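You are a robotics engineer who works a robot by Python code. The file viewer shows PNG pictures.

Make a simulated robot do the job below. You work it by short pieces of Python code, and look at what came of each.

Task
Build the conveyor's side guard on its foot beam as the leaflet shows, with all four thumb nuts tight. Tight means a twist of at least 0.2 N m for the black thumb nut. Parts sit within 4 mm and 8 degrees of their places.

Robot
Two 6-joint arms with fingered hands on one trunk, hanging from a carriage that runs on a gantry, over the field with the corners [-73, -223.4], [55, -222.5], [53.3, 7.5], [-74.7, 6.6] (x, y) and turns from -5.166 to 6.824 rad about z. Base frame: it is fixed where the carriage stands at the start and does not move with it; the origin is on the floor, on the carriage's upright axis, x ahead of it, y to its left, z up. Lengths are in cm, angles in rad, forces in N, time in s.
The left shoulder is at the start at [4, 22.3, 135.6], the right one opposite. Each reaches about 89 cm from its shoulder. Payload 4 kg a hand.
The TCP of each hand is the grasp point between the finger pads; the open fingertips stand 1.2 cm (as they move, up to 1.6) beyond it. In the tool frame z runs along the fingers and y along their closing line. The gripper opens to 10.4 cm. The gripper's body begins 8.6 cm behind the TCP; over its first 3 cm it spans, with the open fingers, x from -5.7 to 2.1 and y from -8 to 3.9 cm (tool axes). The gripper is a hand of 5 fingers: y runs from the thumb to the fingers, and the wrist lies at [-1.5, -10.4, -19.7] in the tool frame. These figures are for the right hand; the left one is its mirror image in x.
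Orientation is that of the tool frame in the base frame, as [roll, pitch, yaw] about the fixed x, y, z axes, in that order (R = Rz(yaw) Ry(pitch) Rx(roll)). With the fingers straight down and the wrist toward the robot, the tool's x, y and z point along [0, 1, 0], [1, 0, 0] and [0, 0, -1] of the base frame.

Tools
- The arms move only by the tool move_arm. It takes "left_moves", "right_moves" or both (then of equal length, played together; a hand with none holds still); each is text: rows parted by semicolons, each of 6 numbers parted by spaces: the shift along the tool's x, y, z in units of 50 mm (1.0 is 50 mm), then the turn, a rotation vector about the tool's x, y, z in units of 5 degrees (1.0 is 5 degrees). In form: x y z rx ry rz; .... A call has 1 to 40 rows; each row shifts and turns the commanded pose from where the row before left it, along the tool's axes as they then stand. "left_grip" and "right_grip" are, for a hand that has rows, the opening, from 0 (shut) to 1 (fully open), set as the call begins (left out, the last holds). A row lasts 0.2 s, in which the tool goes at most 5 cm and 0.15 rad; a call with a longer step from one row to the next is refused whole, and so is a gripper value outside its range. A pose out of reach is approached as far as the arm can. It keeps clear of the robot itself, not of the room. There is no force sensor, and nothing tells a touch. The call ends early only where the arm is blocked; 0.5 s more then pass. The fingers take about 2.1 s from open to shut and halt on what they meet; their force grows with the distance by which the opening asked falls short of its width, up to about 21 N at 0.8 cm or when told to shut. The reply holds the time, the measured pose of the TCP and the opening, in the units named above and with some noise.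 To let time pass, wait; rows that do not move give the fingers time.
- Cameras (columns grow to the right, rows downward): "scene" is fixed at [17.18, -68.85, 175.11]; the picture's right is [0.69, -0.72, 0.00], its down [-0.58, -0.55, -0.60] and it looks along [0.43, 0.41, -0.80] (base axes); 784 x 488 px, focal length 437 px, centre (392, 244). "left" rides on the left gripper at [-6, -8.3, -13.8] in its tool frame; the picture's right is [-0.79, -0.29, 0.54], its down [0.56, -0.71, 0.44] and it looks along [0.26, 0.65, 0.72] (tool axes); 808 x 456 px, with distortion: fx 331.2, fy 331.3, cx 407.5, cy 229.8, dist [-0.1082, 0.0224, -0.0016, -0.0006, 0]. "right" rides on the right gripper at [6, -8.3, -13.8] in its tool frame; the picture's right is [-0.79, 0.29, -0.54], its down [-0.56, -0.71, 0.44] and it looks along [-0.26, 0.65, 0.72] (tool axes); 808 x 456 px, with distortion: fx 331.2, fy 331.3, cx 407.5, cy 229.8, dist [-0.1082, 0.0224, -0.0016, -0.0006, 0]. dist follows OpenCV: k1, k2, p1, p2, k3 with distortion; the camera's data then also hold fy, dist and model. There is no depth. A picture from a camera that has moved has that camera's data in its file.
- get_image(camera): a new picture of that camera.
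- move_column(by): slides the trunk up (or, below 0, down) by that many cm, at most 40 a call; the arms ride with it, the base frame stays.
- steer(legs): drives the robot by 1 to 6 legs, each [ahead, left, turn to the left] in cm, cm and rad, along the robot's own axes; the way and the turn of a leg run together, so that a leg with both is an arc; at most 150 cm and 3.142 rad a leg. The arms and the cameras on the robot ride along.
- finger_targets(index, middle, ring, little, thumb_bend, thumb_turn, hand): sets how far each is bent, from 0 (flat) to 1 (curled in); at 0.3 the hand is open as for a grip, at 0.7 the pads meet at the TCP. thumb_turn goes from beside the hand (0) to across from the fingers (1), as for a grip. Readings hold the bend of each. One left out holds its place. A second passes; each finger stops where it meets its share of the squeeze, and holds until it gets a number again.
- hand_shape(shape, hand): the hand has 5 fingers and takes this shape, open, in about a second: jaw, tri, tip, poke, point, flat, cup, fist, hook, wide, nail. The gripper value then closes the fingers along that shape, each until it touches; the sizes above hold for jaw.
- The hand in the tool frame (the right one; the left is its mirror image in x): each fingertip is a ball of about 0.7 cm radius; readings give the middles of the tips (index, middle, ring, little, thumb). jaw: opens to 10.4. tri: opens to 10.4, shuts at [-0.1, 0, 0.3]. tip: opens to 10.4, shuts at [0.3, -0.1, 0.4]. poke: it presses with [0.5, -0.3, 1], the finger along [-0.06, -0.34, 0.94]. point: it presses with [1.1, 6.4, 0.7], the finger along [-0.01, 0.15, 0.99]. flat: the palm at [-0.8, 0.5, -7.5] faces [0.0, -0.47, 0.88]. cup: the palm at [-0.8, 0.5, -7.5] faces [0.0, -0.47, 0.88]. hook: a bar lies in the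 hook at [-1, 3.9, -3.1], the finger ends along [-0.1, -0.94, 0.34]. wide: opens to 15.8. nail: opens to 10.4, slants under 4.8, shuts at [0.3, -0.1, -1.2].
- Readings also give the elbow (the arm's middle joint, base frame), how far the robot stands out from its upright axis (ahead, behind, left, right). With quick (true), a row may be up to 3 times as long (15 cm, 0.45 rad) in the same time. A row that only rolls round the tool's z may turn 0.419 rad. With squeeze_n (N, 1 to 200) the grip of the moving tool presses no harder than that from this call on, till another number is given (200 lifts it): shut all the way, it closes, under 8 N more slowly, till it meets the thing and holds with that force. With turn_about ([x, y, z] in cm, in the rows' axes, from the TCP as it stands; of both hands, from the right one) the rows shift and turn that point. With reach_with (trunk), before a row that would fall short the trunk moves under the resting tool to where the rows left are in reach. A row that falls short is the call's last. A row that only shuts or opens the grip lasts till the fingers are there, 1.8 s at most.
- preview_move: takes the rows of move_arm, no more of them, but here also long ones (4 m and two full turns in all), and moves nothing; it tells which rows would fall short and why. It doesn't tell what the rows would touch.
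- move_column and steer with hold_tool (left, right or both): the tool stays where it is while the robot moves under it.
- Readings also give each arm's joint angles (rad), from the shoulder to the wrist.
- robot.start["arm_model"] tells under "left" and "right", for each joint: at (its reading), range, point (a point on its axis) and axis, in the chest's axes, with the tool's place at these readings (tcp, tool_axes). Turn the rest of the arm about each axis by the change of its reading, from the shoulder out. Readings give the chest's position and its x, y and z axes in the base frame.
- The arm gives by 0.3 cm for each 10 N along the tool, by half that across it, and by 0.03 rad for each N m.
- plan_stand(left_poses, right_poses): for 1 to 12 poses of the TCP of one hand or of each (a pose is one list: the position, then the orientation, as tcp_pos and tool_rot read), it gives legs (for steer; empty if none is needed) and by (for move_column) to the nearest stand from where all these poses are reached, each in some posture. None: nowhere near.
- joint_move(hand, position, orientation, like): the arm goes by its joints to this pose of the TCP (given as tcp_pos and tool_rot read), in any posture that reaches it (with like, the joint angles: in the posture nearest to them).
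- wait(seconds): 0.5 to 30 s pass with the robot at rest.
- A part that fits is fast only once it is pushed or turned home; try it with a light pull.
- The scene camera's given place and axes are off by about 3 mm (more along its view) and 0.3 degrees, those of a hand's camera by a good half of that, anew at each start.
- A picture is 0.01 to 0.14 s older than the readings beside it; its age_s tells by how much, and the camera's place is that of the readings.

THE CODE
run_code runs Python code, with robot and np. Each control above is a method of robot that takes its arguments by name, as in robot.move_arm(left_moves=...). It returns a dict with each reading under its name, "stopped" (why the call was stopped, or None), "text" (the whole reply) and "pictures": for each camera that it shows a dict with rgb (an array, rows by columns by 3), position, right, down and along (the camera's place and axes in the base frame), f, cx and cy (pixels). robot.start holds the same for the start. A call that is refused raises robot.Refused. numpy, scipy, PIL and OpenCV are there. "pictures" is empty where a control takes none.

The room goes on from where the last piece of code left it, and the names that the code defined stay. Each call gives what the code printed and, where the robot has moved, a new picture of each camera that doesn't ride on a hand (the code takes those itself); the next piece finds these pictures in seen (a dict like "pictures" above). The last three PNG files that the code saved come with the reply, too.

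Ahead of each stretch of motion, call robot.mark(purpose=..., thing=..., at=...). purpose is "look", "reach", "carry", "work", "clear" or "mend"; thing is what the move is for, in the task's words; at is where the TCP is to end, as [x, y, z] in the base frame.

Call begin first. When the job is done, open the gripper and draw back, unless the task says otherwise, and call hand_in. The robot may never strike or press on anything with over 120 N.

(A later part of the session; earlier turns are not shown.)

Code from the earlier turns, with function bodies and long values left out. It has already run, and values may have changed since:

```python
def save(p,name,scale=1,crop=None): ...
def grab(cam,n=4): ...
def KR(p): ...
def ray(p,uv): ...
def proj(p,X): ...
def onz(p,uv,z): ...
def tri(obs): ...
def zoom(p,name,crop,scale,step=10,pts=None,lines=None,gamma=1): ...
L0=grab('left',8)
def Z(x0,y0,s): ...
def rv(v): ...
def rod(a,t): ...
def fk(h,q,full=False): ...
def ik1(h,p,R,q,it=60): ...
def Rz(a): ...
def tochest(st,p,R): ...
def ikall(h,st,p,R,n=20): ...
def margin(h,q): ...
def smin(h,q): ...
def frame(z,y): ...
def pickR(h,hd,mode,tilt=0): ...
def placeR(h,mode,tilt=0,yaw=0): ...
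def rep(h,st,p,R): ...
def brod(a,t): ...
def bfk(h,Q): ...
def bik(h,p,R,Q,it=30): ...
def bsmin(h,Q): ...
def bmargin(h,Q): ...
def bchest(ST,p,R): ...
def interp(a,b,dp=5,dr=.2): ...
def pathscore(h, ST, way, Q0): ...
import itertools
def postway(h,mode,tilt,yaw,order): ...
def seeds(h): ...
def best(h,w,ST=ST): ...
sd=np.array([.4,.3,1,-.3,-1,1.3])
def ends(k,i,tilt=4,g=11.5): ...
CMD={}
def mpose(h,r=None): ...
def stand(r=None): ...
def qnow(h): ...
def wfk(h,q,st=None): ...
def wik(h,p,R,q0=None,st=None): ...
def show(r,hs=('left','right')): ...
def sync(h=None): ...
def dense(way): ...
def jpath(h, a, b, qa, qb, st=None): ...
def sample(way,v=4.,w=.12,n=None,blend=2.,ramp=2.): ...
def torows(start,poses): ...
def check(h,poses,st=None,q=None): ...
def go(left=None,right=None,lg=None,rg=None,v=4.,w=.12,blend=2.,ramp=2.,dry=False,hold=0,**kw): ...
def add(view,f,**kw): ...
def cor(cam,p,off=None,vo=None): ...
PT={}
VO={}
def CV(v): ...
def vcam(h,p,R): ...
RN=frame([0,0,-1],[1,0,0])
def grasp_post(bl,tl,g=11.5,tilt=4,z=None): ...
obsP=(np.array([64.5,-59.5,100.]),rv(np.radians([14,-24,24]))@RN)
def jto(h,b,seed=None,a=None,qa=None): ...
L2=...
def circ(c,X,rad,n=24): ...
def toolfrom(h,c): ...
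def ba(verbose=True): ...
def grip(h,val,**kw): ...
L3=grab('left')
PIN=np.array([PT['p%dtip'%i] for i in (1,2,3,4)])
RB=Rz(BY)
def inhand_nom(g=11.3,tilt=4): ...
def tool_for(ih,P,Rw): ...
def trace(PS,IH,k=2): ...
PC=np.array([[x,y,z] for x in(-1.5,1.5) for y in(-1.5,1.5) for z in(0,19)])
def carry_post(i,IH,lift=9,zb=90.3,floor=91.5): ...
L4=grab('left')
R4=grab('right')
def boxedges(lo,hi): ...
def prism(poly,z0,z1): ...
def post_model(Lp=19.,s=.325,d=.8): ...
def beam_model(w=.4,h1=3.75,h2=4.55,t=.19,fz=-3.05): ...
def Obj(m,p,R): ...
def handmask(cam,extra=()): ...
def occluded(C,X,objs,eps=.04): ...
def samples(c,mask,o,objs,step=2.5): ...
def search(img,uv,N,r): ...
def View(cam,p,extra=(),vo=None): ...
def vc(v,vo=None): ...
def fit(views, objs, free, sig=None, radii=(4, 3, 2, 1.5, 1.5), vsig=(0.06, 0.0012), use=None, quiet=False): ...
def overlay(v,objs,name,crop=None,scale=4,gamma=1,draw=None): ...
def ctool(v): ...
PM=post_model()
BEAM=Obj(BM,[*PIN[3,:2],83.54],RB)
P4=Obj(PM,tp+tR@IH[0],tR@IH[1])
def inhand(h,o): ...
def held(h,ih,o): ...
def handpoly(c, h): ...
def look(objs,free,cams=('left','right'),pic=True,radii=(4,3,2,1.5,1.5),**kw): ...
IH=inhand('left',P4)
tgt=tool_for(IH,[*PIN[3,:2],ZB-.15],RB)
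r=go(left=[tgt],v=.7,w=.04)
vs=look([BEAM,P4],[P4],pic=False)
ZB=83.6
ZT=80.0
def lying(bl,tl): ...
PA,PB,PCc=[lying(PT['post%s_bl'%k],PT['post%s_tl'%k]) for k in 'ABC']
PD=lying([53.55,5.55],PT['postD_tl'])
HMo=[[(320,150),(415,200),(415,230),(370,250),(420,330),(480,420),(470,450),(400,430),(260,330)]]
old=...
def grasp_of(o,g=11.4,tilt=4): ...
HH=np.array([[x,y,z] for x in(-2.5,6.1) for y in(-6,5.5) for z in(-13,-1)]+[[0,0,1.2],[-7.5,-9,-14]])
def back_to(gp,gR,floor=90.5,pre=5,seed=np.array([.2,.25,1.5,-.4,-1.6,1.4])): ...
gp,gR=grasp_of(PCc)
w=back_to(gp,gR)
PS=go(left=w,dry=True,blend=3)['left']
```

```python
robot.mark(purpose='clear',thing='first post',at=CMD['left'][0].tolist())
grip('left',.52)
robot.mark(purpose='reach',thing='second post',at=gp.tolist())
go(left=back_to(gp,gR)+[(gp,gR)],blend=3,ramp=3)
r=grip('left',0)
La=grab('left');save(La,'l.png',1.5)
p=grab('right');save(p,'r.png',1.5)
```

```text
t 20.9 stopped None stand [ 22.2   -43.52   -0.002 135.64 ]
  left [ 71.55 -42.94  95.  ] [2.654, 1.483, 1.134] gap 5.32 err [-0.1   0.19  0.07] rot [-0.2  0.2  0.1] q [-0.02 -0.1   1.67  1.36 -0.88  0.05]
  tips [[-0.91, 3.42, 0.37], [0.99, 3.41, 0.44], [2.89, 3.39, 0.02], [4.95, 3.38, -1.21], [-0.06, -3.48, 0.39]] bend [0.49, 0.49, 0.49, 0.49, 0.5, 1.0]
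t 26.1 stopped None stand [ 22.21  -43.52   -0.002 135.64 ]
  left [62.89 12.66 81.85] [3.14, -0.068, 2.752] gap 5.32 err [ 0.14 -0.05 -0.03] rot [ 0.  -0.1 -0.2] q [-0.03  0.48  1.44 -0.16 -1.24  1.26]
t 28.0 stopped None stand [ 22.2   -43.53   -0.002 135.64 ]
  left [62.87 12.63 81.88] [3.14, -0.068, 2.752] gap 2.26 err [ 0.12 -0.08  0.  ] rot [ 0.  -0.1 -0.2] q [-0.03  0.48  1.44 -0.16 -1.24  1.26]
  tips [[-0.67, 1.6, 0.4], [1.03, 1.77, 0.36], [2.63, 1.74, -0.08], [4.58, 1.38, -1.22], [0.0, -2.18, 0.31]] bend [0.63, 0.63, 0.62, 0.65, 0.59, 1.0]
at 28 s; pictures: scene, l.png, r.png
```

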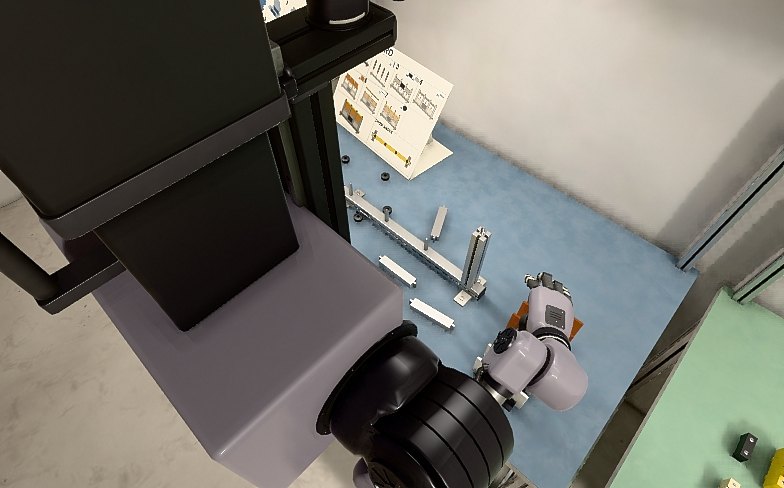

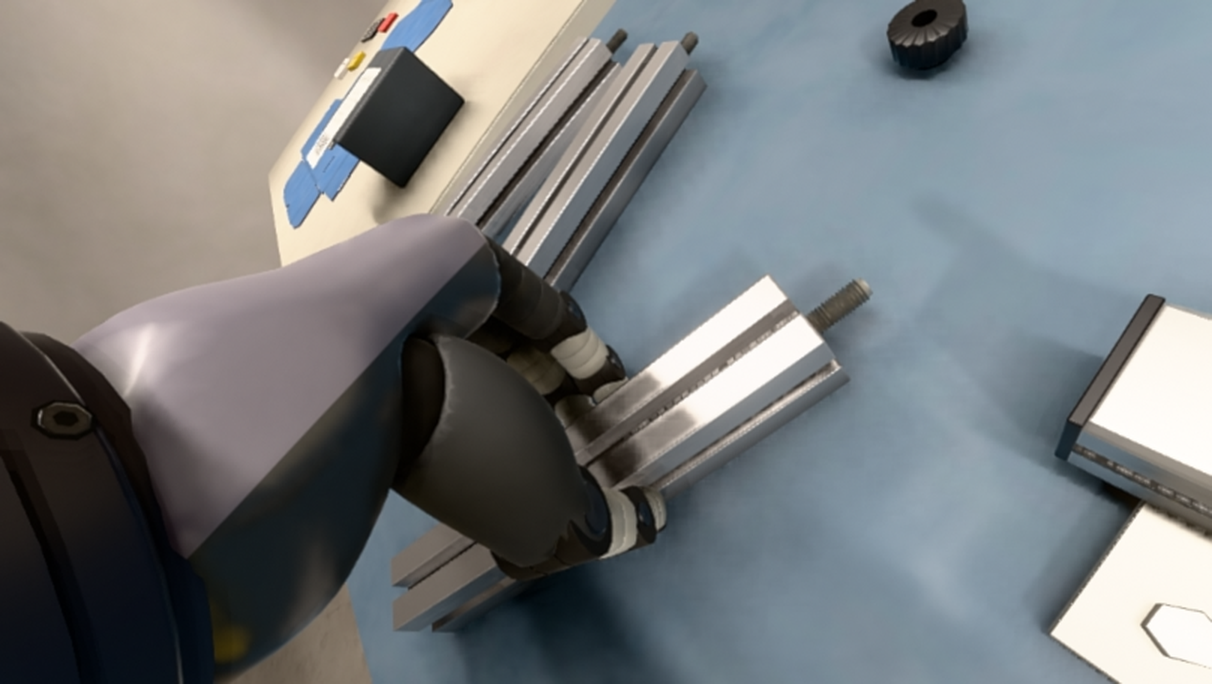

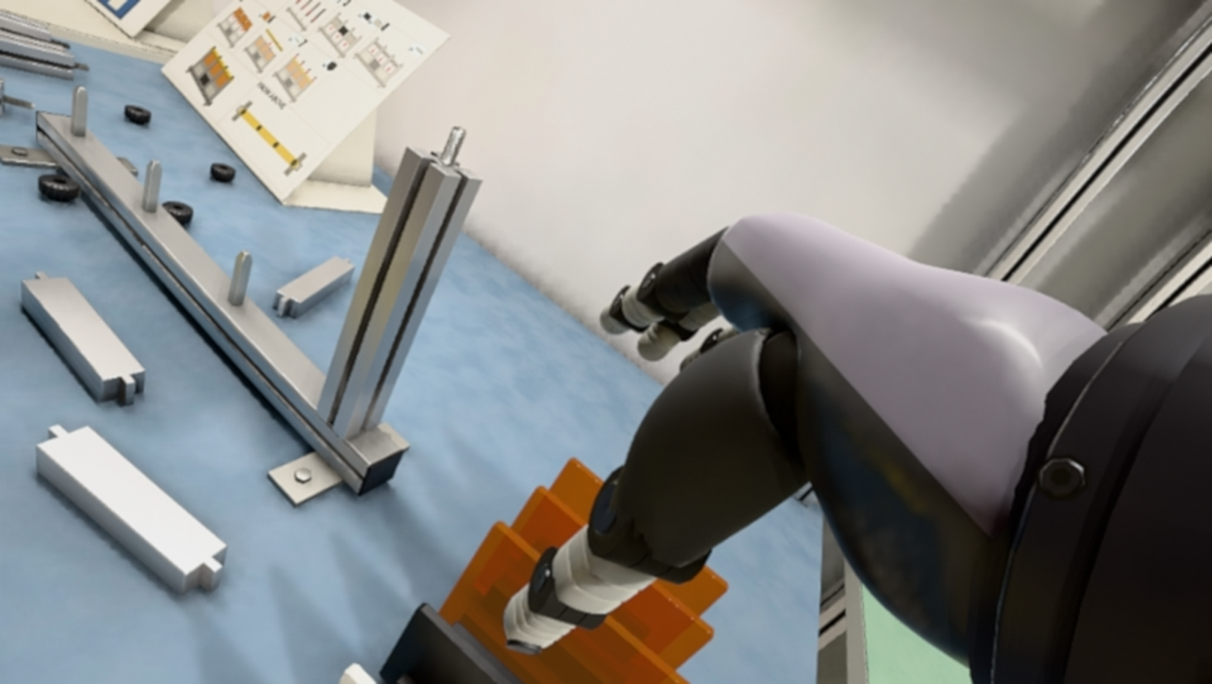

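```python
def grasped_post(pic=None):
    o=Obj(PM,np.zeros(3),np.eye(3));held('left',IH,o)
    v=View('left',pic or grab('left',3));fit([v],[o],[o],sig=[.4,.4,.1,.03,.03,.05],radii=(5,4,3,2,1.5),vsig=(.002,.0001));return o
def post_to_pin(i,o,placed):
    global IH
    IH=inhand('left',o);w=carry_post(i,IH,zb=89.1)
    PS=go(left=w,dry=True,blend=4,v=3.5,w=.11)['left']
    d=min(np.linalg.norm((p+(IH[0]+np.r_[PC,[[0,0,21]]]@IH[1].T)@R.T)[:,:2]-PIN[i+1,:2],axis=1).min() for p,R in PS);print('nearest to last post',d)
    assert d>6
    robot.mark(purpose='carry',thing='post',at=w[-1][0].tolist())
    go(left=w,blend=4,v=3.5,w=.11);held('left',IH,o)
    vs=look([BEAM,o]+placed,[o],pic=False,use=[BEAM,o]);print(PIN[i]);overlay(vs[1],[BEAM,o]+placed,'r.png',draw=[o,BEAM]);overlay(vs[0],[BEAM,o]+placed,'l.png',(200,160,600,456),3,draw=[o,BEAM])
P3=grasped_post(La)
post_to_pin(2,P3,[P4])
```

```text
fit [('l', 320, 0.65)]
  p [52.   16.6  81.47] +- [0.01 0.02 0.03] rot vs beam [76.   52.19 54.34] +- [0.38 0.33 0.15]
  vo [[-0.0, -0.0, -0.0, 0.0, 0.0, -0.0]]
left n 23 margin 0.43 smin 0.23 dq 0.15 q [-0.01  0.34  1.81  1.64 -0.88  0.25]
nearest to last post 12.580642785164423
t 33.0 stopped None stand [ 22.19  -43.53   -0.001 135.64 ]
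  left [ 71.93 -29.37 100.51] [2.903, 1.46, 1.346] gap 1.91 err [ 0.25  0.07 -0.02] rot [-0.2  0.   0.3] q [-0.01  0.33  1.8   1.64 -0.87  0.26]
fit [('l', 58, 0.27), ('l', 444, 0.19), ('r', 195, 0.19), ('r', 210, 0.18)]
  p [ 71.67 -29.41  89.01] +- [0.01 0.02 0.04] rot vs beam [ 1.66 -0.09 -1.95] +- [0.1  0.07 0.24]
  vo [[0.05, 0.06, 0.12, -0.01, -0.06, 0.04], [0.05, -0.02, -0.0, -0.03, -0.02, 0.01]]
[ 71.529 -29.384  88.09 ]
at 33 s; pictures: scene, r.png, l.png
```

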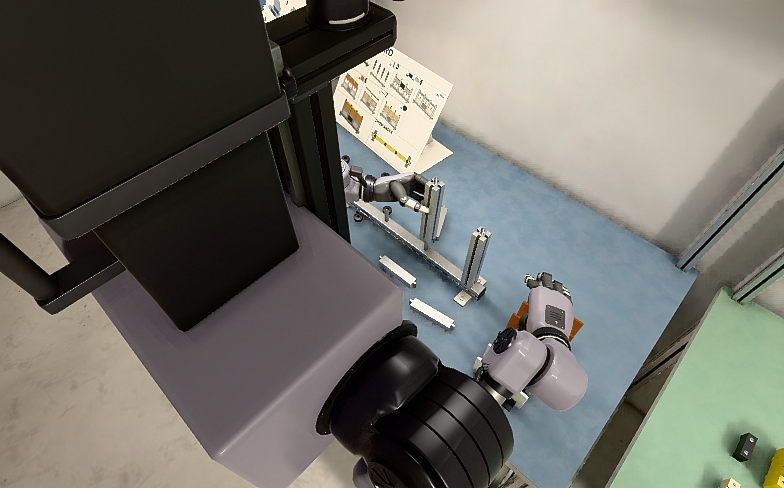

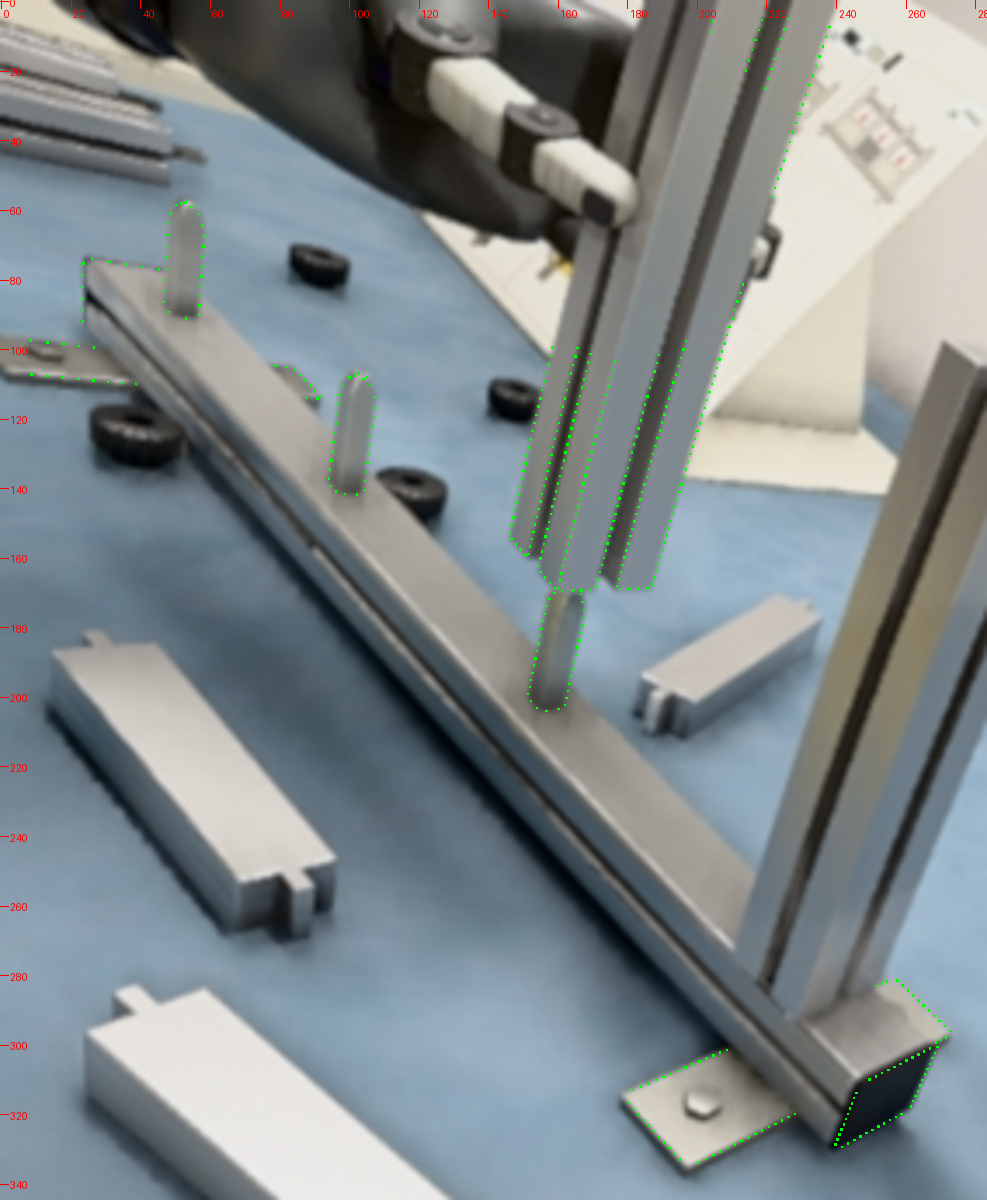

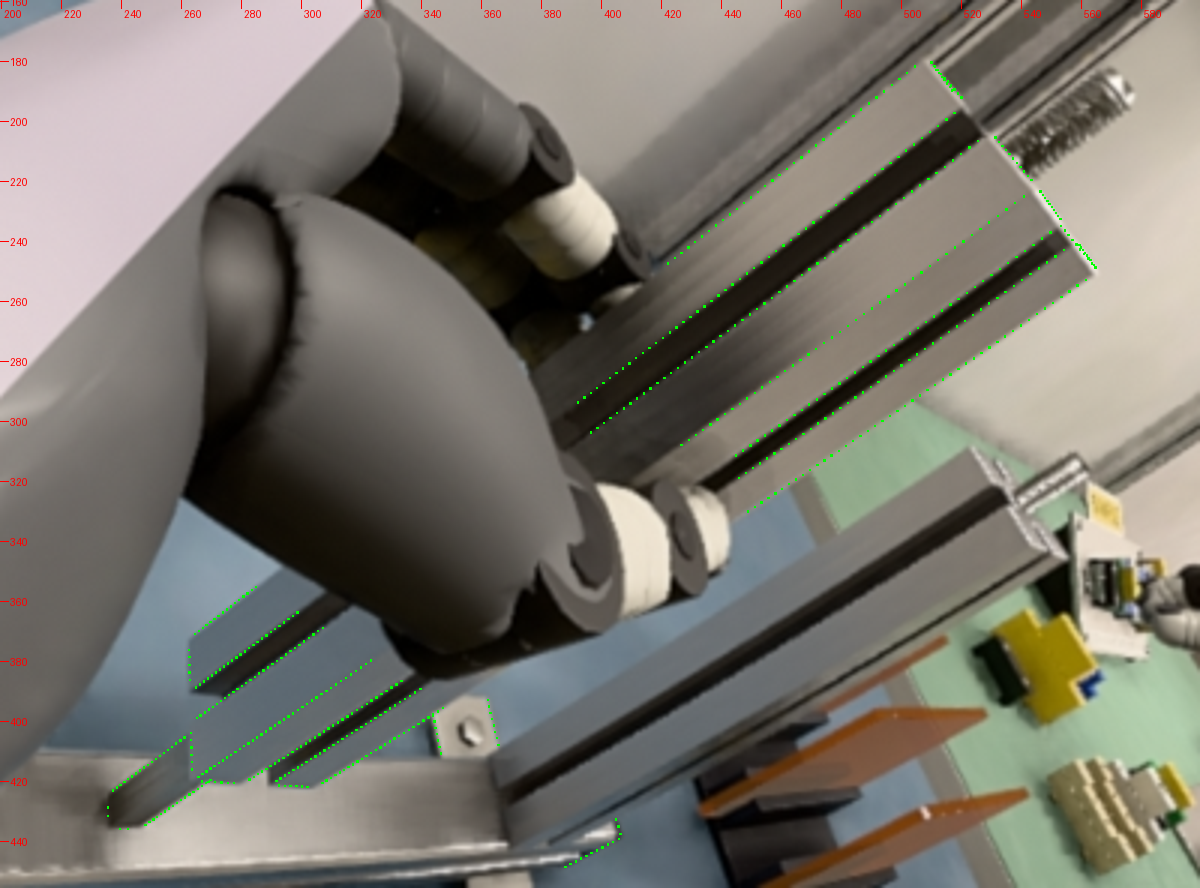

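```python
def seat_post(i,o,placed):
    global IH
    IH=inhand('left',o)
    a=tool_for(IH,[*PIN[i,:2],88.45],RB);b=tool_for(IH,[*PIN[i,:2],ZB-.12],RB)
    robot.mark(purpose='work',thing='post onto its pin',at=b[0].tolist())
    r=go(left=[a,b],v=.7,w=.02,blend=.3)
    held('left',IH,o);vs=look([BEAM,o]+placed,[o],pic=False,use=[BEAM,o]);overlay(vs[1],[BEAM,o]+placed,'r.png',draw=[o,BEAM]);return vs
vs=seat_post(2,P3,[P4])
LTR,e=tri([(CV('S0'),(453,85)),(CV('L1'),(431,92)),(CV('R2'),(299,23.3))]);print('leaflet top right',LTR,e)
LBL,e=tri([(CV('S0'),(327,113.8)),(CV('L0'),Z(380,0,5)(510,840)),(CV('R2'),Z(0,40,6)(643,42))]);print('bottom left',LBL,e,PT['leafR'])
print('beige corner',tri([(CV('S0'),(188.5,170.5)),(cor('left',L3),(251,131))]))
print([onz(CV('L2'),uv,z).round(1) for z in (82,84,86) for uv in [(315,140),(470,5)]],[onz(CV('S0'),uv,z).round(1) for z in (82,84,86) for uv in [(188.5,170.5),(300,97)]])
```

```text
t 35.9 stopped None stand [ 22.23  -43.52   -0.001 135.65 ]
  left [ 71.76 -28.93  95.22] [2.827, 1.483, 1.302] gap 1.92 err [0.22 0.15 0.21] rot [ 0.1 -0.1  0.2] q [-0.01  0.31  1.62  1.78 -0.87  0.02]
fit [('l', 29, 0.27), ('l', 467, 0.18), ('r', 105, 0.19), ('r', 247, 0.16)]
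  p [ 71.6  -29.29  83.63] +- [0.03 0.04 0.03] rot vs beam [ 0.06 -0.57 -0.19] +- [0.1  0.07 0.23]
  vo [[0.05, -0.0, -0.01, 0.01, -0.03, 0.03], [0.04, 0.0, 0.02, -0.02, -0.04, -0.01]]
leaflet top right [104.181  -8.717 106.429] [0.05, 0.04, 0.07]
bottom left [93.501 34.572 80.356] [0.11, 0.05, 0.08] [89.473 -7.411 80.38 ]
beige corner (array([46.136, 45.871, 79.976]), [0.94, 0.94])
[array([54.2, 41.1, 82. ]), array([82. , 38.6, 82. ]), array([55.9, 36.8, 84. ]), array([81.1, 34.6, 84. ]), array([57.7, 32.5, 86. ]), array([80.2, 30.5, 86. ])] [array([44.9, 42.2, 82. ]), array([91.8, 46.9, 82. ]), array([44.3, 39.8, 84. ]), array([90.2, 44.4, 84. ]), array([43.7, 37.4, 86. ]), array([88.6, 41.9, 86. ])]
at 36 s; pictures: scene, r.png
```

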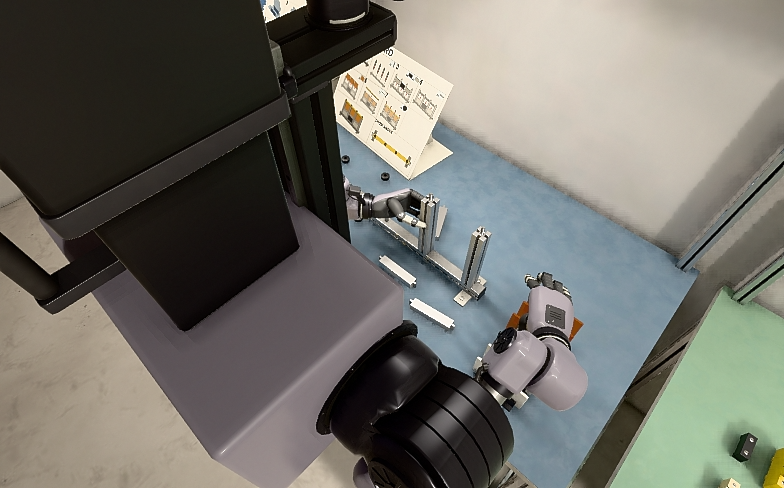

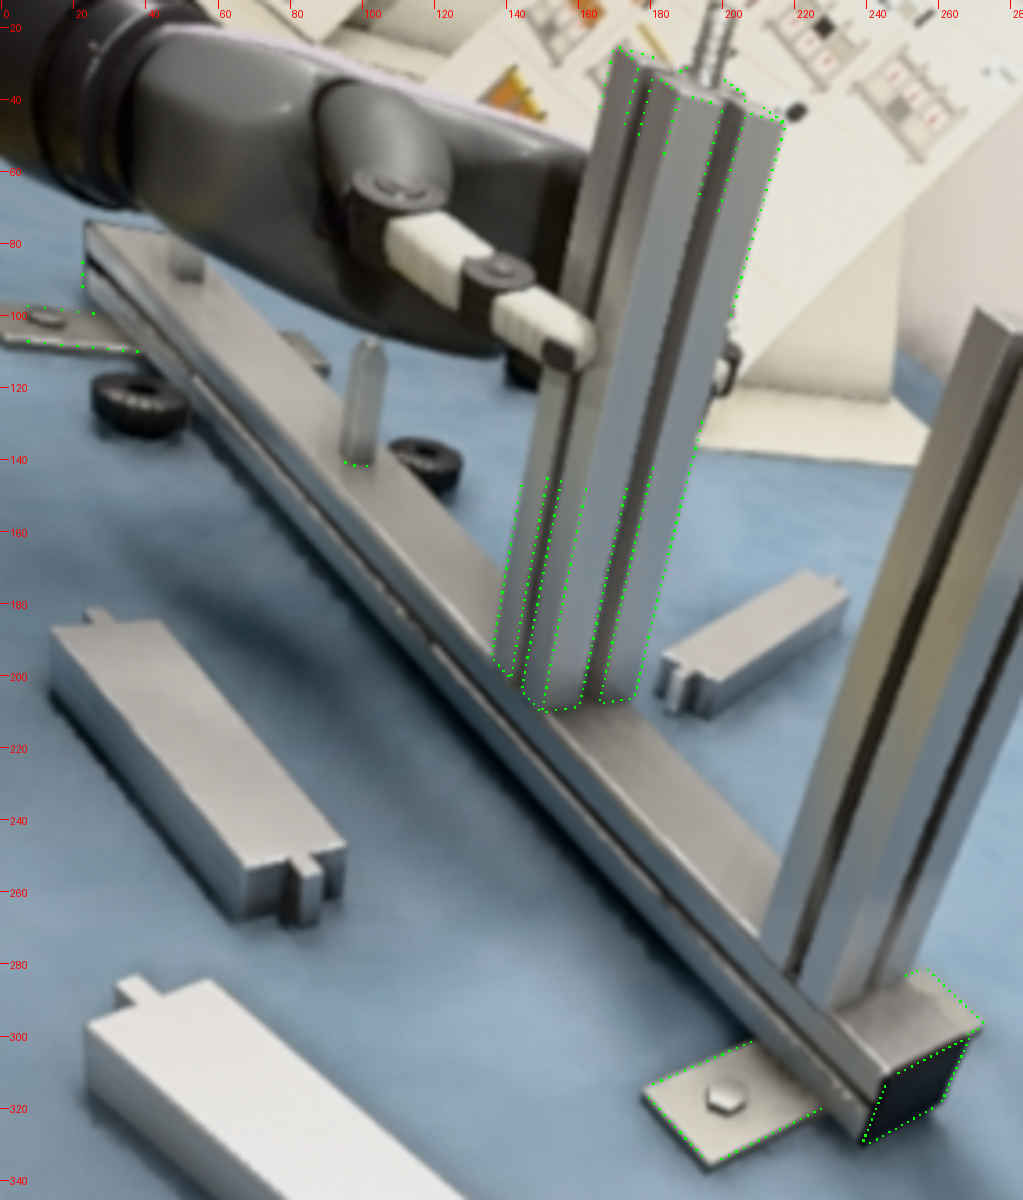

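```python
BAY=(PIN[:3]+PIN[1:])/2
RNB=RB@RN
def segs_right():
    S=[]
    for x,z in[(55.6,85.9),(75.5,89)]: S.append([([x,-61.7,z],RN),([x,-61.7,z+6],RN)])
    for i in (0,2): S.append([([BAY[i,0],BAY[i,1]+1.85,89],RNB),([BAY[i,0],BAY[i,1]+1.85,113],RNB)])
    S.append([([59.4,-40,81.4],RN),([59.4,-40,90],RN)]);S.append([([51.7,-26,81],RN),([51.7,-26,90],RN)])
    return S
ST3=np.array(list(itertools.product([5,10,15,20,25,30,35],[-25,-20,-15,-10,-5,0,5],[-.45,-.3,-.15,0,.15,.3],[120,125,130,135.6])),float)
def segscore(h,ST,S,sds):
    out=[]
    for w in S:
        M=np.full(len(ST),-1.)
        for sd_ in sds:
            m,s,Q=pathscore(h,ST,w,np.array(sd_,float));M=np.maximum(M,np.where(m>0,np.minimum(m,2*s),-1))
        out.append(M)
    return np.array(out)
MR=segscore('right',ST3,segs_right(),[[.3,.4,1.7,.3,-1.4,.2]])
sc=MR.min(0)
for j in np.argsort(-sc)[:10]: print(ST3[j],MR[:,j].round(2))
SL=[]
for k,i in [('B',1),('A',0)]: SL+=ends(k,i)
ML=segscore('left',ST3,SL[0::2],[sd]);ML2=segscore('left',ST3,SL[1::2],[[.1,.3,1.3,1.9,-1.3,-.2]]);ML=np.r_[ML,ML2]
for j in np.argsort(-ML.min(0))[:6]: print('L',ST3[j],ML[:,j].round(2),MR[:,j].round(2))
for j in np.argsort(-np.minimum(sc,ML.min(0)))[:6]: print('both',ST3[j],ML[:,j].round(2),MR[:,j].round(2))
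```

```text
[  5.   -25.    -0.45 120.  ] [ 0.08 -1.   -1.   -1.   -1.   -1.  ]
[  5.   -25.    -0.45 125.  ] [ 0.09 -1.   -1.   -1.   -1.   -1.  ]
[  5.   -25.    -0.45 130.  ] [ 0.11 -1.   -1.   -1.   -1.   -1.  ]
[  5.   -25.    -0.45 135.6 ] [ 0.13 -1.   -1.   -1.   -1.   -1.  ]
[  5.  -25.   -0.3 120. ] [ 0.28  0.12 -1.   -1.   -1.   -1.  ]
[  5.  -25.   -0.3 125. ] [ 0.28 -1.   -1.   -1.   -1.   -1.  ]
[  5.  -25.   -0.3 130. ] [ 0.29 -1.   -1.   -1.   -1.   -1.  ]
[  5.  -25.   -0.3 135.6] [ 0.3 -1.  -1.  -1.  -1.  -1. ]
[  5.   -25.    -0.15 120.  ] [ 0.24  0.41 -1.   -1.   -1.   -1.  ]
[  5.   -25.    -0.15 125.  ] [ 0.38  0.41 -1.   -1.   -1.   -1.  ]
L [ 25.   -25.     0.15 135.6 ] [0.34 0.51 0.42 0.61] [-1.    0.48 -1.   -1.   -1.   -1.  ]
L [ 20.  -25.    0.  135.6] [0.31 0.4  0.56 0.56] [ 0.25  0.66 -1.   -1.   -1.   -1.  ]
L [ 20.   -25.     0.15 130.  ] [0.3  0.43 0.38 0.62] [-1.    0.53 -1.   -1.   -1.   -1.  ]
L [ 35.  -25.    0.3 135.6] [0.33 0.48 0.29 0.64] [-1. -1. -1. -1. -1. -1.]
L [ 15. -25.   0. 130.] [0.29 0.29 0.57 0.56] [ 0.23  0.56 -1.   -1.   -1.   -1.  ]
L [ 15.  -15.    0.  135.6] [0.32 0.35 0.28 0.52] [ 0.38  0.69 -1.    0.13  0.31 -1.  ]
both [  5.   -25.    -0.45 120.  ] [ 0.06  0.29 -1.   -1.  ] [ 0.08 -1.   -1.   -1.   -1.   -1.  ]
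both [  5.   -25.    -0.45 125.  ] [ 0.17  0.22  0.15 -1.  ] [ 0.09 -1.   -1.   -1.   -1.   -1.  ]
both [  5.   -25.    -0.45 130.  ] [ 0.27 -1.    0.27 -1.  ] [ 0.11 -1.   -1.   -1.   -1.   -1.  ]
both [  5.   -25.    -0.45 135.6 ] [-1.   -1.    0.34  0.05] [ 0.13 -1.   -1.   -1.   -1.   -1.  ]
both [  5.  -25.   -0.3 120. ] [0.17 0.23 0.41 0.34] [ 0.28  0.12 -1.   -1.   -1.   -1.  ]
both [  5.  -25.   -0.3 125. ] [ 0.27 -1.    0.42  0.4 ] [ 0.28 -1.   -1.   -1.   -1.   -1.  ]
at 36 s; pictures: none, as the robot has not moved
```

```python
ST3=np.array(list(itertools.product([10,15,20,25,30,35,40],[-30,-25,-20,-15,-10,-5,0,5],[-.45,-.3,-.15,0,.15,.3],[130,135.6,140,145,150])),float)
sdsR=[[.3,.4,1.7,.3,-1.4,.2],[.3,.8,1.7,1,-1.4,.5],[.3,-.1,1.7,-.5,-1.4,-.5]]
MR=segscore('right',ST3,segs_right(),sdsR)
for sub in [[0,1,2,3,4,5],[0,1,3],[0,1,2],[2,3],[2],[3],[0,1]]:
    print(sub)
    for j in np.argsort(-MR[sub].min(0))[:5]: print('  ',ST3[j],MR[:,j].round(2))
for st in [(20,-5,0,135.6),(25,-5,0,142),(20,-15,0,140)]:
  for p in [(71.4,-6.5,89),(71.4,-6.5,100),(71.4,-6.5,112),(71.5,-34.5,89),(71.5,-34.5,112),(55.6,-61.7,86),(75.5,-61.7,89)]:
    print(st,p,[np.round(q,2).tolist() for q in ikall('right',st,p,RN,10)])
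```

```text
[0, 1, 2, 3, 4, 5]
   [ 10.   -30.    -0.45 130.  ] [-1.    0.03 -1.   -1.   -1.   -1.  ]
   [ 10.   -30.    -0.45 135.6 ] [ 0.01 -1.   -1.   -1.   -1.   -1.  ]
   [ 10.   -30.    -0.45 140.  ] [ 0.04 -1.   -1.   -1.   -1.   -1.  ]
   [ 10.   -30.    -0.45 145.  ] [ 0.08 -1.   -1.   -1.   -1.   -1.  ]
   [ 10.   -30.    -0.45 150.  ] [ 0.11 -1.   -1.   -1.   -1.   -1.  ]
[0, 1, 3]
   [ 15.  -20.    0.3 150. ] [ 0.38  0.46 -1.    0.42  0.46 -1.  ]
   [ 10.  -20.    0.3 145. ] [ 0.39  0.49 -1.    0.35  0.49 -1.  ]
   [ 20.   -15.     0.15 150.  ] [ 0.38  0.46 -1.    0.33  0.45 -1.  ]
   [ 15.   -15.     0.15 145.  ] [ 0.43  0.5  -1.    0.33  0.47 -1.  ]
   [ 10.  -25.    0.3 150. ] [ 0.53  0.43 -1.    0.31  0.37 -1.  ]
[0, 1, 2]
   [ 10.   -30.    -0.45 130.  ] [-1.    0.03 -1.   -1.   -1.   -1.  ]
   [ 10.   -30.    -0.45 135.6 ] [ 0.01 -1.   -1.   -1.   -1.   -1.  ]
   [ 10.   -30.    -0.45 140.  ] [ 0.04 -1.   -1.   -1.   -1.   -1.  ]
   [ 10.   -30.    -0.45 145.  ] [ 0.08 -1.   -1.   -1.   -1.   -1.  ]
   [ 10.   -30.    -0.45 150.  ] [ 0.11 -1.   -1.   -1.   -1.   -1.  ]
[2, 3]
   [ 10.    5.    0.3 150. ] [-1.   -1.    0.37  0.38  0.28  0.42]
   [ 10.    0.    0.3 150. ] [ 0.08 -1.    0.23  0.51  0.36  0.44]
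   [ 10.    0.    0.3 145. ] [ 0.09 -1.    0.21  0.36  0.48  0.55]
   [ 10.    0.    0.3 140. ] [-1.   -1.    0.21  0.22  0.42  0.39]
   [ 10.     5.     0.15 150.  ] [-1.   -1.    0.17  0.45  0.33  0.51]
[2]
   [ 10.    5.    0.3 150. ] [-1.   -1.    0.37  0.38  0.28  0.42]
   [ 10.    5.    0.3 145. ] [-1.   -1.    0.36  0.12  0.39  0.57]
   [ 15.    5.    0.3 150. ] [-1.   -1.    0.31 -1.    0.28  0.34]
   [ 15.    5.    0.3 145. ] [ 0.14 -1.    0.3  -1.    0.33  0.42]
   [ 10.    0.    0.3 150. ] [ 0.08 -1.    0.23  0.51  0.36  0.44]
[3]
   [ 10.   -5.    0.3 150. ] [ 0.19 -1.    0.1   0.62  0.43  0.43]
   [ 10.     5.     0.15 145.  ] [-1.   -1.    0.16  0.61  0.48  0.62]
   [ 15.     0.     0.15 150.  ] [ 0.22 -1.   -1.    0.59  0.44  0.47]
   [ 20.   5.   0. 150.] [-1.   -1.   -1.    0.59  0.44  0.5 ]
   [ 10.    -5.     0.15 150.  ] [ 0.28 -1.   -1.    0.58  0.49  0.35]
[0, 1]
   [ 30.  -10.   -0.3 145. ] [ 0.64  0.64 -1.   -1.    0.25 -1.  ]
   [ 10.   -30.     0.15 145.  ] [ 0.65  0.64 -1.   -1.    0.09 -1.  ]
   [ 35.    -5.    -0.45 140.  ] [ 0.67  0.63 -1.   -1.    0.33 -1.  ]
   [ 15.   -30.     0.15 150.  ] [ 0.64  0.63 -1.   -1.    0.08 -1.  ]
   [ 25.   -15.    -0.15 145.  ] [ 0.62  0.68 -1.   -1.    0.18 -1.  ]
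(20, -5, 0, 135.6) (71.4, -6.5, 89) []
(20, -5, 0, 135.6) (71.4, -6.5, 100) []
(20, -5, 0, 135.6) (71.4, -6.5, 112) []
(20, -5, 0, 135.6) (71.5, -34.5, 89) [[0.11, 0.08, 1.78, 0.07, -1.24, 0.02]]
(20, -5, 0, 135.6) (71.5, -34.5, 112) [[0.47, 0.12, 2.13, 0.13, -1.95, 0.07], [-0.67, 2.46, 2.18, 0.38, -0.44, 2.13], [0.48, 0.63, 1.98, -2.51, 1.73, -2.9]]
(20, -5, 0, 135.6) (55.6, -61.7, 86) [[-0.63, 1.14, 1.71, 0.81, -0.38, 0.35]]
(20, -5, 0, 135.6) (75.5, -61.7, 89) [[0.38, 0.65, 1.16, 0.77, -0.98, -0.3]]
(25, -5, 0, 142) (71.4, -6.5, 89) []
(25, -5, 0, 142) (71.4, -6.5, 100) []
(25, -5, 0, 142) (71.4, -6.5, 112) []
(25, -5, 0, 142) (71.5, -34.5, 89) [[-0.06, 0.08, 1.76, 0.07, -1.06, 0.02]]
(25, -5, 0, 142) (71.5, -34.5, 112) [[0.21, 0.15, 2.26, 0.14, -1.82, 0.1], [-0.83, 2.32, 2.26, 0.12, -0.63, 2.22], [0.21, 0.75, 2.1, -2.48, 1.54, -2.79]]
(25, -5, 0, 142) (55.6, -61.7, 86) [[-0.62, 0.96, 1.61, 0.87, -0.33, 0.1]]
(25, -5, 0, 142) (75.5, -61.7, 89) [[0.21, 0.65, 1.17, 0.84, -0.83, -0.33]]
(20, -15, 0, 140) (71.4, -6.5, 89) []
(20, -15, 0, 140) (71.4, -6.5, 100) []
(20, -15, 0, 140) (71.4, -6.5, 112) []
(20, -15, 0, 140) (71.5, -34.5, 89) [[0.09, -0.22, 1.64, -0.21, -1.08, -0.02]]
(20, -15, 0, 140) (71.5, -34.5, 112) [[0.4, -0.33, 2.05, -0.33, -1.77, -0.15]]
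(20, -15, 0, 140) (55.6, -61.7, 86) [[-0.47, 0.73, 1.81, 0.5, -0.65, 0.27]]
(20, -15, 0, 140) (75.5, -61.7, 89) [[0.27, 0.45, 1.31, 0.52, -0.96, -0.14]]
at 36 s; pictures: none, as the robot has not moved
```

```python
ST3=np.array(list(itertools.product([0,5,10,15,20,25],[-30,-25,-20,-15,-10,-5,0,5],[.2,.3,.4,.5,.6,.7,.85],[135.6,140,145,150,155])),float)
SR=segs_right();SR[2][1]=([*SR[2][1][0][:2],112.3],RNB);SR.append([([63.6,-61.7,85.9],RN),([63.6,-61.7,90],RN)]);SR.append([([67.5,-61.7,89],RN),([67.5,-61.7,93],RN)])
MR=segscore('right',ST3,SR,sdsR)
for sub in [[0,1,2,3,4,5],[0,2,3,6],[0,2,3,6,7],[2,3,7],[2,3,4,5]]:
    print(sub)
    for j in np.argsort(-MR[sub].min(0))[:5]: print('  ',ST3[j],MR[:,j].round(2))
```

```text
[0, 1, 2, 3, 4, 5]
   [ 10.   -30.     0.85 155.  ] [ 0.14  0.16  0.12  0.39  0.31  0.27 -1.    0.03]
   [ 10.  -30.    0.7 150. ] [0.12 0.38 0.13 0.42 0.47 0.13 0.27 0.34]
   [  0.  -20.    0.4 140. ] [0.2  0.18 0.09 0.36 0.66 0.22 0.51 0.52]
   [ 10.  -25.    0.6 150. ] [0.11 0.36 0.08 0.45 0.45 0.16 0.27 0.34]
   [  5.  -25.    0.5 145. ] [0.25 0.45 0.06 0.37 0.58 0.13 0.48 0.49]
[0, 2, 3, 6]
   [  0.   -5.    0.4 140. ] [ 0.16 -1.    0.36  0.55  0.6   0.56  0.16 -1.  ]
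   [  0.  -10.    0.4 145. ] [ 0.25 -1.    0.26  0.57  0.57  0.5   0.15 -1.  ]
   [  5.    0.    0.2 135.6] [ 0.18 -1.    0.15  0.35  0.66  0.41  0.26  0.11]
   [  0.  -10.    0.3 140. ] [ 0.32 -1.    0.14  0.43  0.74  0.42  0.34  0.27]
   [  0.  -15.    0.5 145. ] [ 0.13 -1.    0.29  0.55  0.61  0.47  0.28  0.29]
[0, 2, 3, 6, 7]
   [  0.  -10.    0.3 140. ] [ 0.32 -1.    0.14  0.43  0.74  0.42  0.34  0.27]
   [  0.  -15.    0.5 145. ] [ 0.13 -1.    0.29  0.55  0.61  0.47  0.28  0.29]
   [ 10.  -30.    0.7 150. ] [0.12 0.38 0.13 0.42 0.47 0.13 0.27 0.34]
   [  5.  -15.    0.5 150. ] [ 0.11 -1.    0.22  0.6   0.44  0.41  0.22  0.25]
   [  5.    0.    0.2 135.6] [ 0.18 -1.    0.15  0.35  0.66  0.41  0.26  0.11]
[2, 3, 7]
   [  0.  -20.    0.6 145. ] [-1.   -1.    0.29  0.53  0.63  0.44  0.28  0.3 ]
   [  0.  -15.    0.5 145. ] [ 0.13 -1.    0.29  0.55  0.61  0.47  0.28  0.29]
   [  0.  -15.    0.5 140. ] [-1.   -1.    0.29  0.43  0.72  0.48  0.27  0.31]
   [  5.   -5.    0.4 140. ] [-1.   -1.    0.29  0.33  0.5   0.44  0.24  0.28]
   [  0.  -10.    0.5 140. ] [-1.   -1.    0.38  0.41  0.57  0.52  0.23  0.28]
[2, 3, 4, 5]
   [  0.    5.    0.3 140. ] [-1.   -1.    0.43  0.46  0.46  0.63 -1.   -1.  ]
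   [  0.    0.    0.4 140. ] [ 0.18 -1.    0.4   0.44  0.5   0.56 -1.   -1.  ]
   [  0.    0.    0.4 145. ] [-1.   -1.    0.45  0.45  0.39  0.63 -1.   -1.  ]
   [  0.  -10.    0.5 145. ] [ 0.09 -1.    0.38  0.5   0.53  0.58  0.17  0.12]
   [  5.    5.    0.3 145. ] [-1.   -1.    0.41  0.49  0.38  0.62 -1.   -1.  ]
at 36 s; pictures: none, as the robot has not moved
```

```python
def yawrange(h,ST,p,sds,ys=np.radians(np.arange(-150,151,15))):
    # longest run of hand yaws (about vertical, 0 = neutral) that one posture follows
    bestn=np.zeros(len(ST));lo=np.zeros(len(ST));i0=len(ys)//2
    for sd_ in sds:
        Q0,ok=bik(h,*bchest(ST,p,RN),np.tile(np.array(sd_,float),(len(ST),1)),30);ok&=bmargin(h,Q0)>.05;ext=[]
        for d in(1,-1):
            Q=Q0.copy();al=ok.copy();n=np.zeros(len(ST))
            for k in range(1,i0+1):
                i=np.where(al)[0]
                if not len(i): break
                q,o=bik(h,*bchest(ST[i],p,Rz(ys[i0+d*k])@RN),Q[i],10);o&=(bmargin(h,q)>.05)&(np.abs(q-Q[i]).max(1)<.6)&(bsmin(h,q)>.1);Q[i]=q;al[i]=o;n[i]+=o
            ext.append(n)
        n=(ext[0]+ext[1])*15;u=n>bestn;bestn[u]=n[u];lo[u]=-ext[1][u]*15
    return bestn,lo
ST4=np.array(list(itertools.product([20,28,35,42,50],[-45,-38,-30,-22,-15],[-.6,-.4,-.2,0,.2],[140,148,155,162])),float)
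sdsL=[[.3,.4,1.7,.3,-1.4,0]]
YR=[yawrange('left',ST4,[*PIN[i,:2],105],sdsL) for i in range(4)];N_=np.array([y[0] for y in YR]);LO=np.array([y[1] for y in YR])
for sub in [[0,1,2,3],[0,1],[2,3],[0,1,2],[1,2,3]]:
    print(sub,[(ST4[j].tolist(),N_[:,j].tolist(),LO[:,j].tolist()) for j in np.argsort(-N_[sub].min(0))[:3]])
def vert(p,yaw,h=8): return [(np.array(p,float),Rz(np.radians(yaw))@RN),(np.array(p,float)+[0,0,h],Rz(np.radians(yaw))@RN)]
sl=[[.3,.4,1.5,.3,-1.2,0],[.3,.4,1.2,1.2,-1.2,-1.2],[.3,.3,1.2,-.3,-1.2,1.3]]
MN=segscore('left',ST4,[vert([85,-1.6,81.3],-105),vert([85,-1.6,81.3],-90),vert([81.9,12.7,81.3],-20),vert([60,6,81.3],0)],sl)
for j in np.argsort(-MN[[1,2]].min(0))[:6]: print(ST4[j],MN[:,j].round(2),N_[:,j])
```

```text
[0, 1, 2, 3] [([20.0, -45.0, -0.4, 162.0], [165.0, 270.0, 270.0, 285.0], [-15.0, -150.0, -150.0, -150.0]), ([20.0, -30.0, -0.6, 162.0], [150.0, 255.0, 255.0, 240.0], [-30.0, -150.0, -150.0, -150.0]), ([20.0, -38.0, -0.6, 162.0], [135.0, 255.0, 255.0, 270.0], [-0.0, -150.0, -150.0, -150.0])]
[0, 1] [([20.0, -30.0, -0.2, 162.0], [285.0, 285.0, 0.0, 0.0], [-135.0, -150.0, 0.0, 0.0]), ([20.0, -30.0, -0.4, 162.0], [270.0, 270.0, 270.0, 0.0], [-150.0, -150.0, -150.0, 0.0]), ([20.0, -22.0, -0.4, 162.0], [270.0, 285.0, 0.0, 0.0], [-150.0, -150.0, 0.0, 0.0])]
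[2, 3] [([20.0, -45.0, -0.4, 162.0], [165.0, 270.0, 270.0, 285.0], [-15.0, -150.0, -150.0, -150.0]), ([20.0, -45.0, -0.6, 162.0], [0.0, 150.0, 255.0, 255.0], [0.0, -30.0, -150.0, -150.0]), ([20.0, -38.0, -0.6, 162.0], [135.0, 255.0, 255.0, 270.0], [-0.0, -150.0, -150.0, -150.0])]
[0, 1, 2] [([20.0, -30.0, -0.4, 162.0], [270.0, 270.0, 270.0, 0.0], [-150.0, -150.0, -150.0, 0.0]), ([20.0, -38.0, -0.4, 162.0], [300.0, 270.0, 285.0, 0.0], [-150.0, -150.0, -150.0, 0.0]), ([20.0, -22.0, -0.6, 162.0], [255.0, 255.0, 270.0, 0.0], [-150.0, -150.0, -150.0, 0.0])]
[1, 2, 3] [([20.0, -45.0, -0.4, 162.0], [165.0, 270.0, 270.0, 285.0], [-15.0, -150.0, -150.0, -150.0]), ([20.0, -38.0, -0.6, 162.0], [135.0, 255.0, 255.0, 270.0], [-0.0, -150.0, -150.0, -150.0]), ([20.0, -30.0, -0.6, 162.0], [150.0, 255.0, 255.0, 240.0], [-30.0, -150.0, -150.0, -150.0])]
[ 28.  -15.   -0.4 140. ] [0.36 0.53 0.64 0.26] [0. 0. 0. 0.]
[ 42.  -15.   -0.2 148. ] [0.36 0.51 0.61 0.06] [0. 0. 0. 0.]
[ 35.  -15.   -0.4 148. ] [0.5  0.59 0.49 0.17] [0. 0. 0. 0.]
[ 35.  -15.   -0.4 140. ] [0.41 0.59 0.49 0.12] [0. 0. 0. 0.]
[ 42.  -22.   -0.2 148. ] [ 0.38  0.55  0.49 -1.  ] [0. 0. 0. 0.]
[ 50.  -15.   -0.2 148. ] [ 0.36  0.49  0.48 -1.  ] [0. 0. 0. 0.]
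at 36 s; pictures: none, as the robot has not moved
```

```python
ST5=np.array([stand()]+list(itertools.product([15,20,25,30,35],[-40,-35,-30,-25,-20],[-.3,-.2,-.1,0,.1,.2],[130,135.6,140])),float)
T5=[vert([82.35,-25.1,81.3],-63,9),vert([61,-12,81.3],0,9),vert([75.8,-11.4,81.3],-63,9),vert([61,3,81.3],-30,6),vert([68.1,-7.4,81.3],100,5),vert([61,10,81.3],90,5)]
M5=segscore('left',ST5,T5,sl)
ML=np.r_[segscore('left',ST5,SL[0::2],[sd]),segscore('left',ST5,SL[1::2],[[.1,.3,1.3,1.9,-1.3,-.2]])]
MO=segscore('right',ST5,[[obsP,obsP]],[qnow('right'),[.3,.8,1.7,1,-1.4,.5]])
A_=np.r_[M5,ML,MO];print('now',A_[:,0].round(2))
for sub in [list(range(11)),[0,1,2,3,6,7,8,9,10],[0,1,2,3,6,7,8,9]]:
    print(sub)
    for j in np.argsort(-A_[sub].min(0))[:5]: print('  ',ST5[j],A_[:,j].round(2))
```

```text
now [ 0.42  0.33  0.45  0.5   0.27  0.42 -1.   -1.    0.56 -1.    0.13]
[0, 1, 2, 3, 4, 5, 6, 7, 8, 9, 10]
   [ 30. -35.   0. 140.] [0.21 0.18 0.48 0.48 0.14 0.45 0.43 0.34 0.56 0.31 0.13]
   [ 15.  -30.   -0.1 130. ] [0.28 0.12 0.38 0.44 0.12 0.15 0.3  0.19 0.51 0.53 0.37]
   [ 20.  -30.   -0.2 140. ] [0.37 0.25 0.62 0.54 0.24 0.34 0.4  0.12 0.46 0.2  0.49]
   [ 25.  -35.    0.  135.6] [0.22 0.17 0.39 0.45 0.15 0.32 0.38 0.27 0.54 0.41 0.11]
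   [ 20. -35.   0. 130.] [0.24 0.17 0.3  0.43 0.16 0.19 0.34 0.15 0.56 0.51 0.11]
[0, 1, 2, 3, 6, 7, 8, 9, 10]
   [ 15.  -30.   -0.2 130. ] [0.39 0.27 0.42 0.27 0.05 0.08 0.23 0.33 0.37 0.18 0.44]
   [ 30. -35.   0. 140.] [0.21 0.18 0.48 0.48 0.14 0.45 0.43 0.34 0.56 0.31 0.13]
   [ 15.  -30.   -0.1 130. ] [0.28 0.12 0.38 0.44 0.12 0.15 0.3  0.19 0.51 0.53 0.37]
   [ 20.  -30.   -0.2 140. ] [0.37 0.25 0.62 0.54 0.24 0.34 0.4  0.12 0.46 0.2  0.49]
   [ 25.  -35.    0.  135.6] [0.22 0.17 0.39 0.45 0.15 0.32 0.38 0.27 0.54 0.41 0.11]
[0, 1, 2, 3, 6, 7, 8, 9]
   [ 15.  -30.   -0.2 130. ] [0.39 0.27 0.42 0.27 0.05 0.08 0.23 0.33 0.37 0.18 0.44]
   [ 30. -35.   0. 140.] [0.21 0.18 0.48 0.48 0.14 0.45 0.43 0.34 0.56 0.31 0.13]
   [ 25.  -35.    0.  135.6] [0.22 0.17 0.39 0.45 0.15 0.32 0.38 0.27 0.54 0.41 0.11]
   [ 35.  -40.    0.1 140. ] [0.2  0.23 0.44 0.5  0.16 0.53 0.51 0.17 0.56 0.35 0.01]
   [ 20. -35.   0. 130.] [0.24 0.17 0.3  0.43 0.16 0.19 0.34 0.15 0.56 0.51 0.11]
at 36 s; pictures: none, as the robot has not moved
```

```python
cL,cR=cor('left',L4),cor('right',R4)
pr,Rr=toolfrom('right',R4);pl,Rl=toolfrom('left',L4)
for k,a,b in [('DIP',(1113,743),(826,405)),('PIP',(1186,765),(870,372)),('tip',(1072,728),(819,424))]:
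    X,e=tri([(cL,np.array(a)/2-.5),(cR,np.array(b)/2-.5)]);print('index',k,Rr.T@(X-pr),e)
f=Z(130,0,4)
for k,a,b in [('MCP',(790,680),(338,255)),('IP',(855,675),(485,372))]:
    X,e=tri([(cL,np.array(a)/2-.5),(cR,f(*b))]);print('thumb',k,Rl.T@(X-pl),e)
o,d=ray(cL,(660,394));o=Rr.T@(o-pr);d=Rr.T@d;print('index MCP',o+d*(2.1-o[0])/d[0])
zoom(L4,'l.png',(500,300,808,456),5,10,gamma=.7)
Sx=grab('scene');zoom(Sx,'s.png',(330,150,610,430),5,10,gamma=.7)
```

```text
index DIP [ 1.602  5.284 -1.157] [0.1, 0.1]
index PIP [ 1.738  4.402 -3.677] [0.03, 0.03]
index tip [1.111 5.838 0.221] [0.1, 0.1]
thumb MCP [-1.149 -3.988 -4.921] [0.05, 0.05]
thumb IP [-0.829 -2.961 -1.551] [0.01, 0.01]
index MCP [ 2.1   3.27 -7.93]
at 36 s; pictures: l.png, s.png
```

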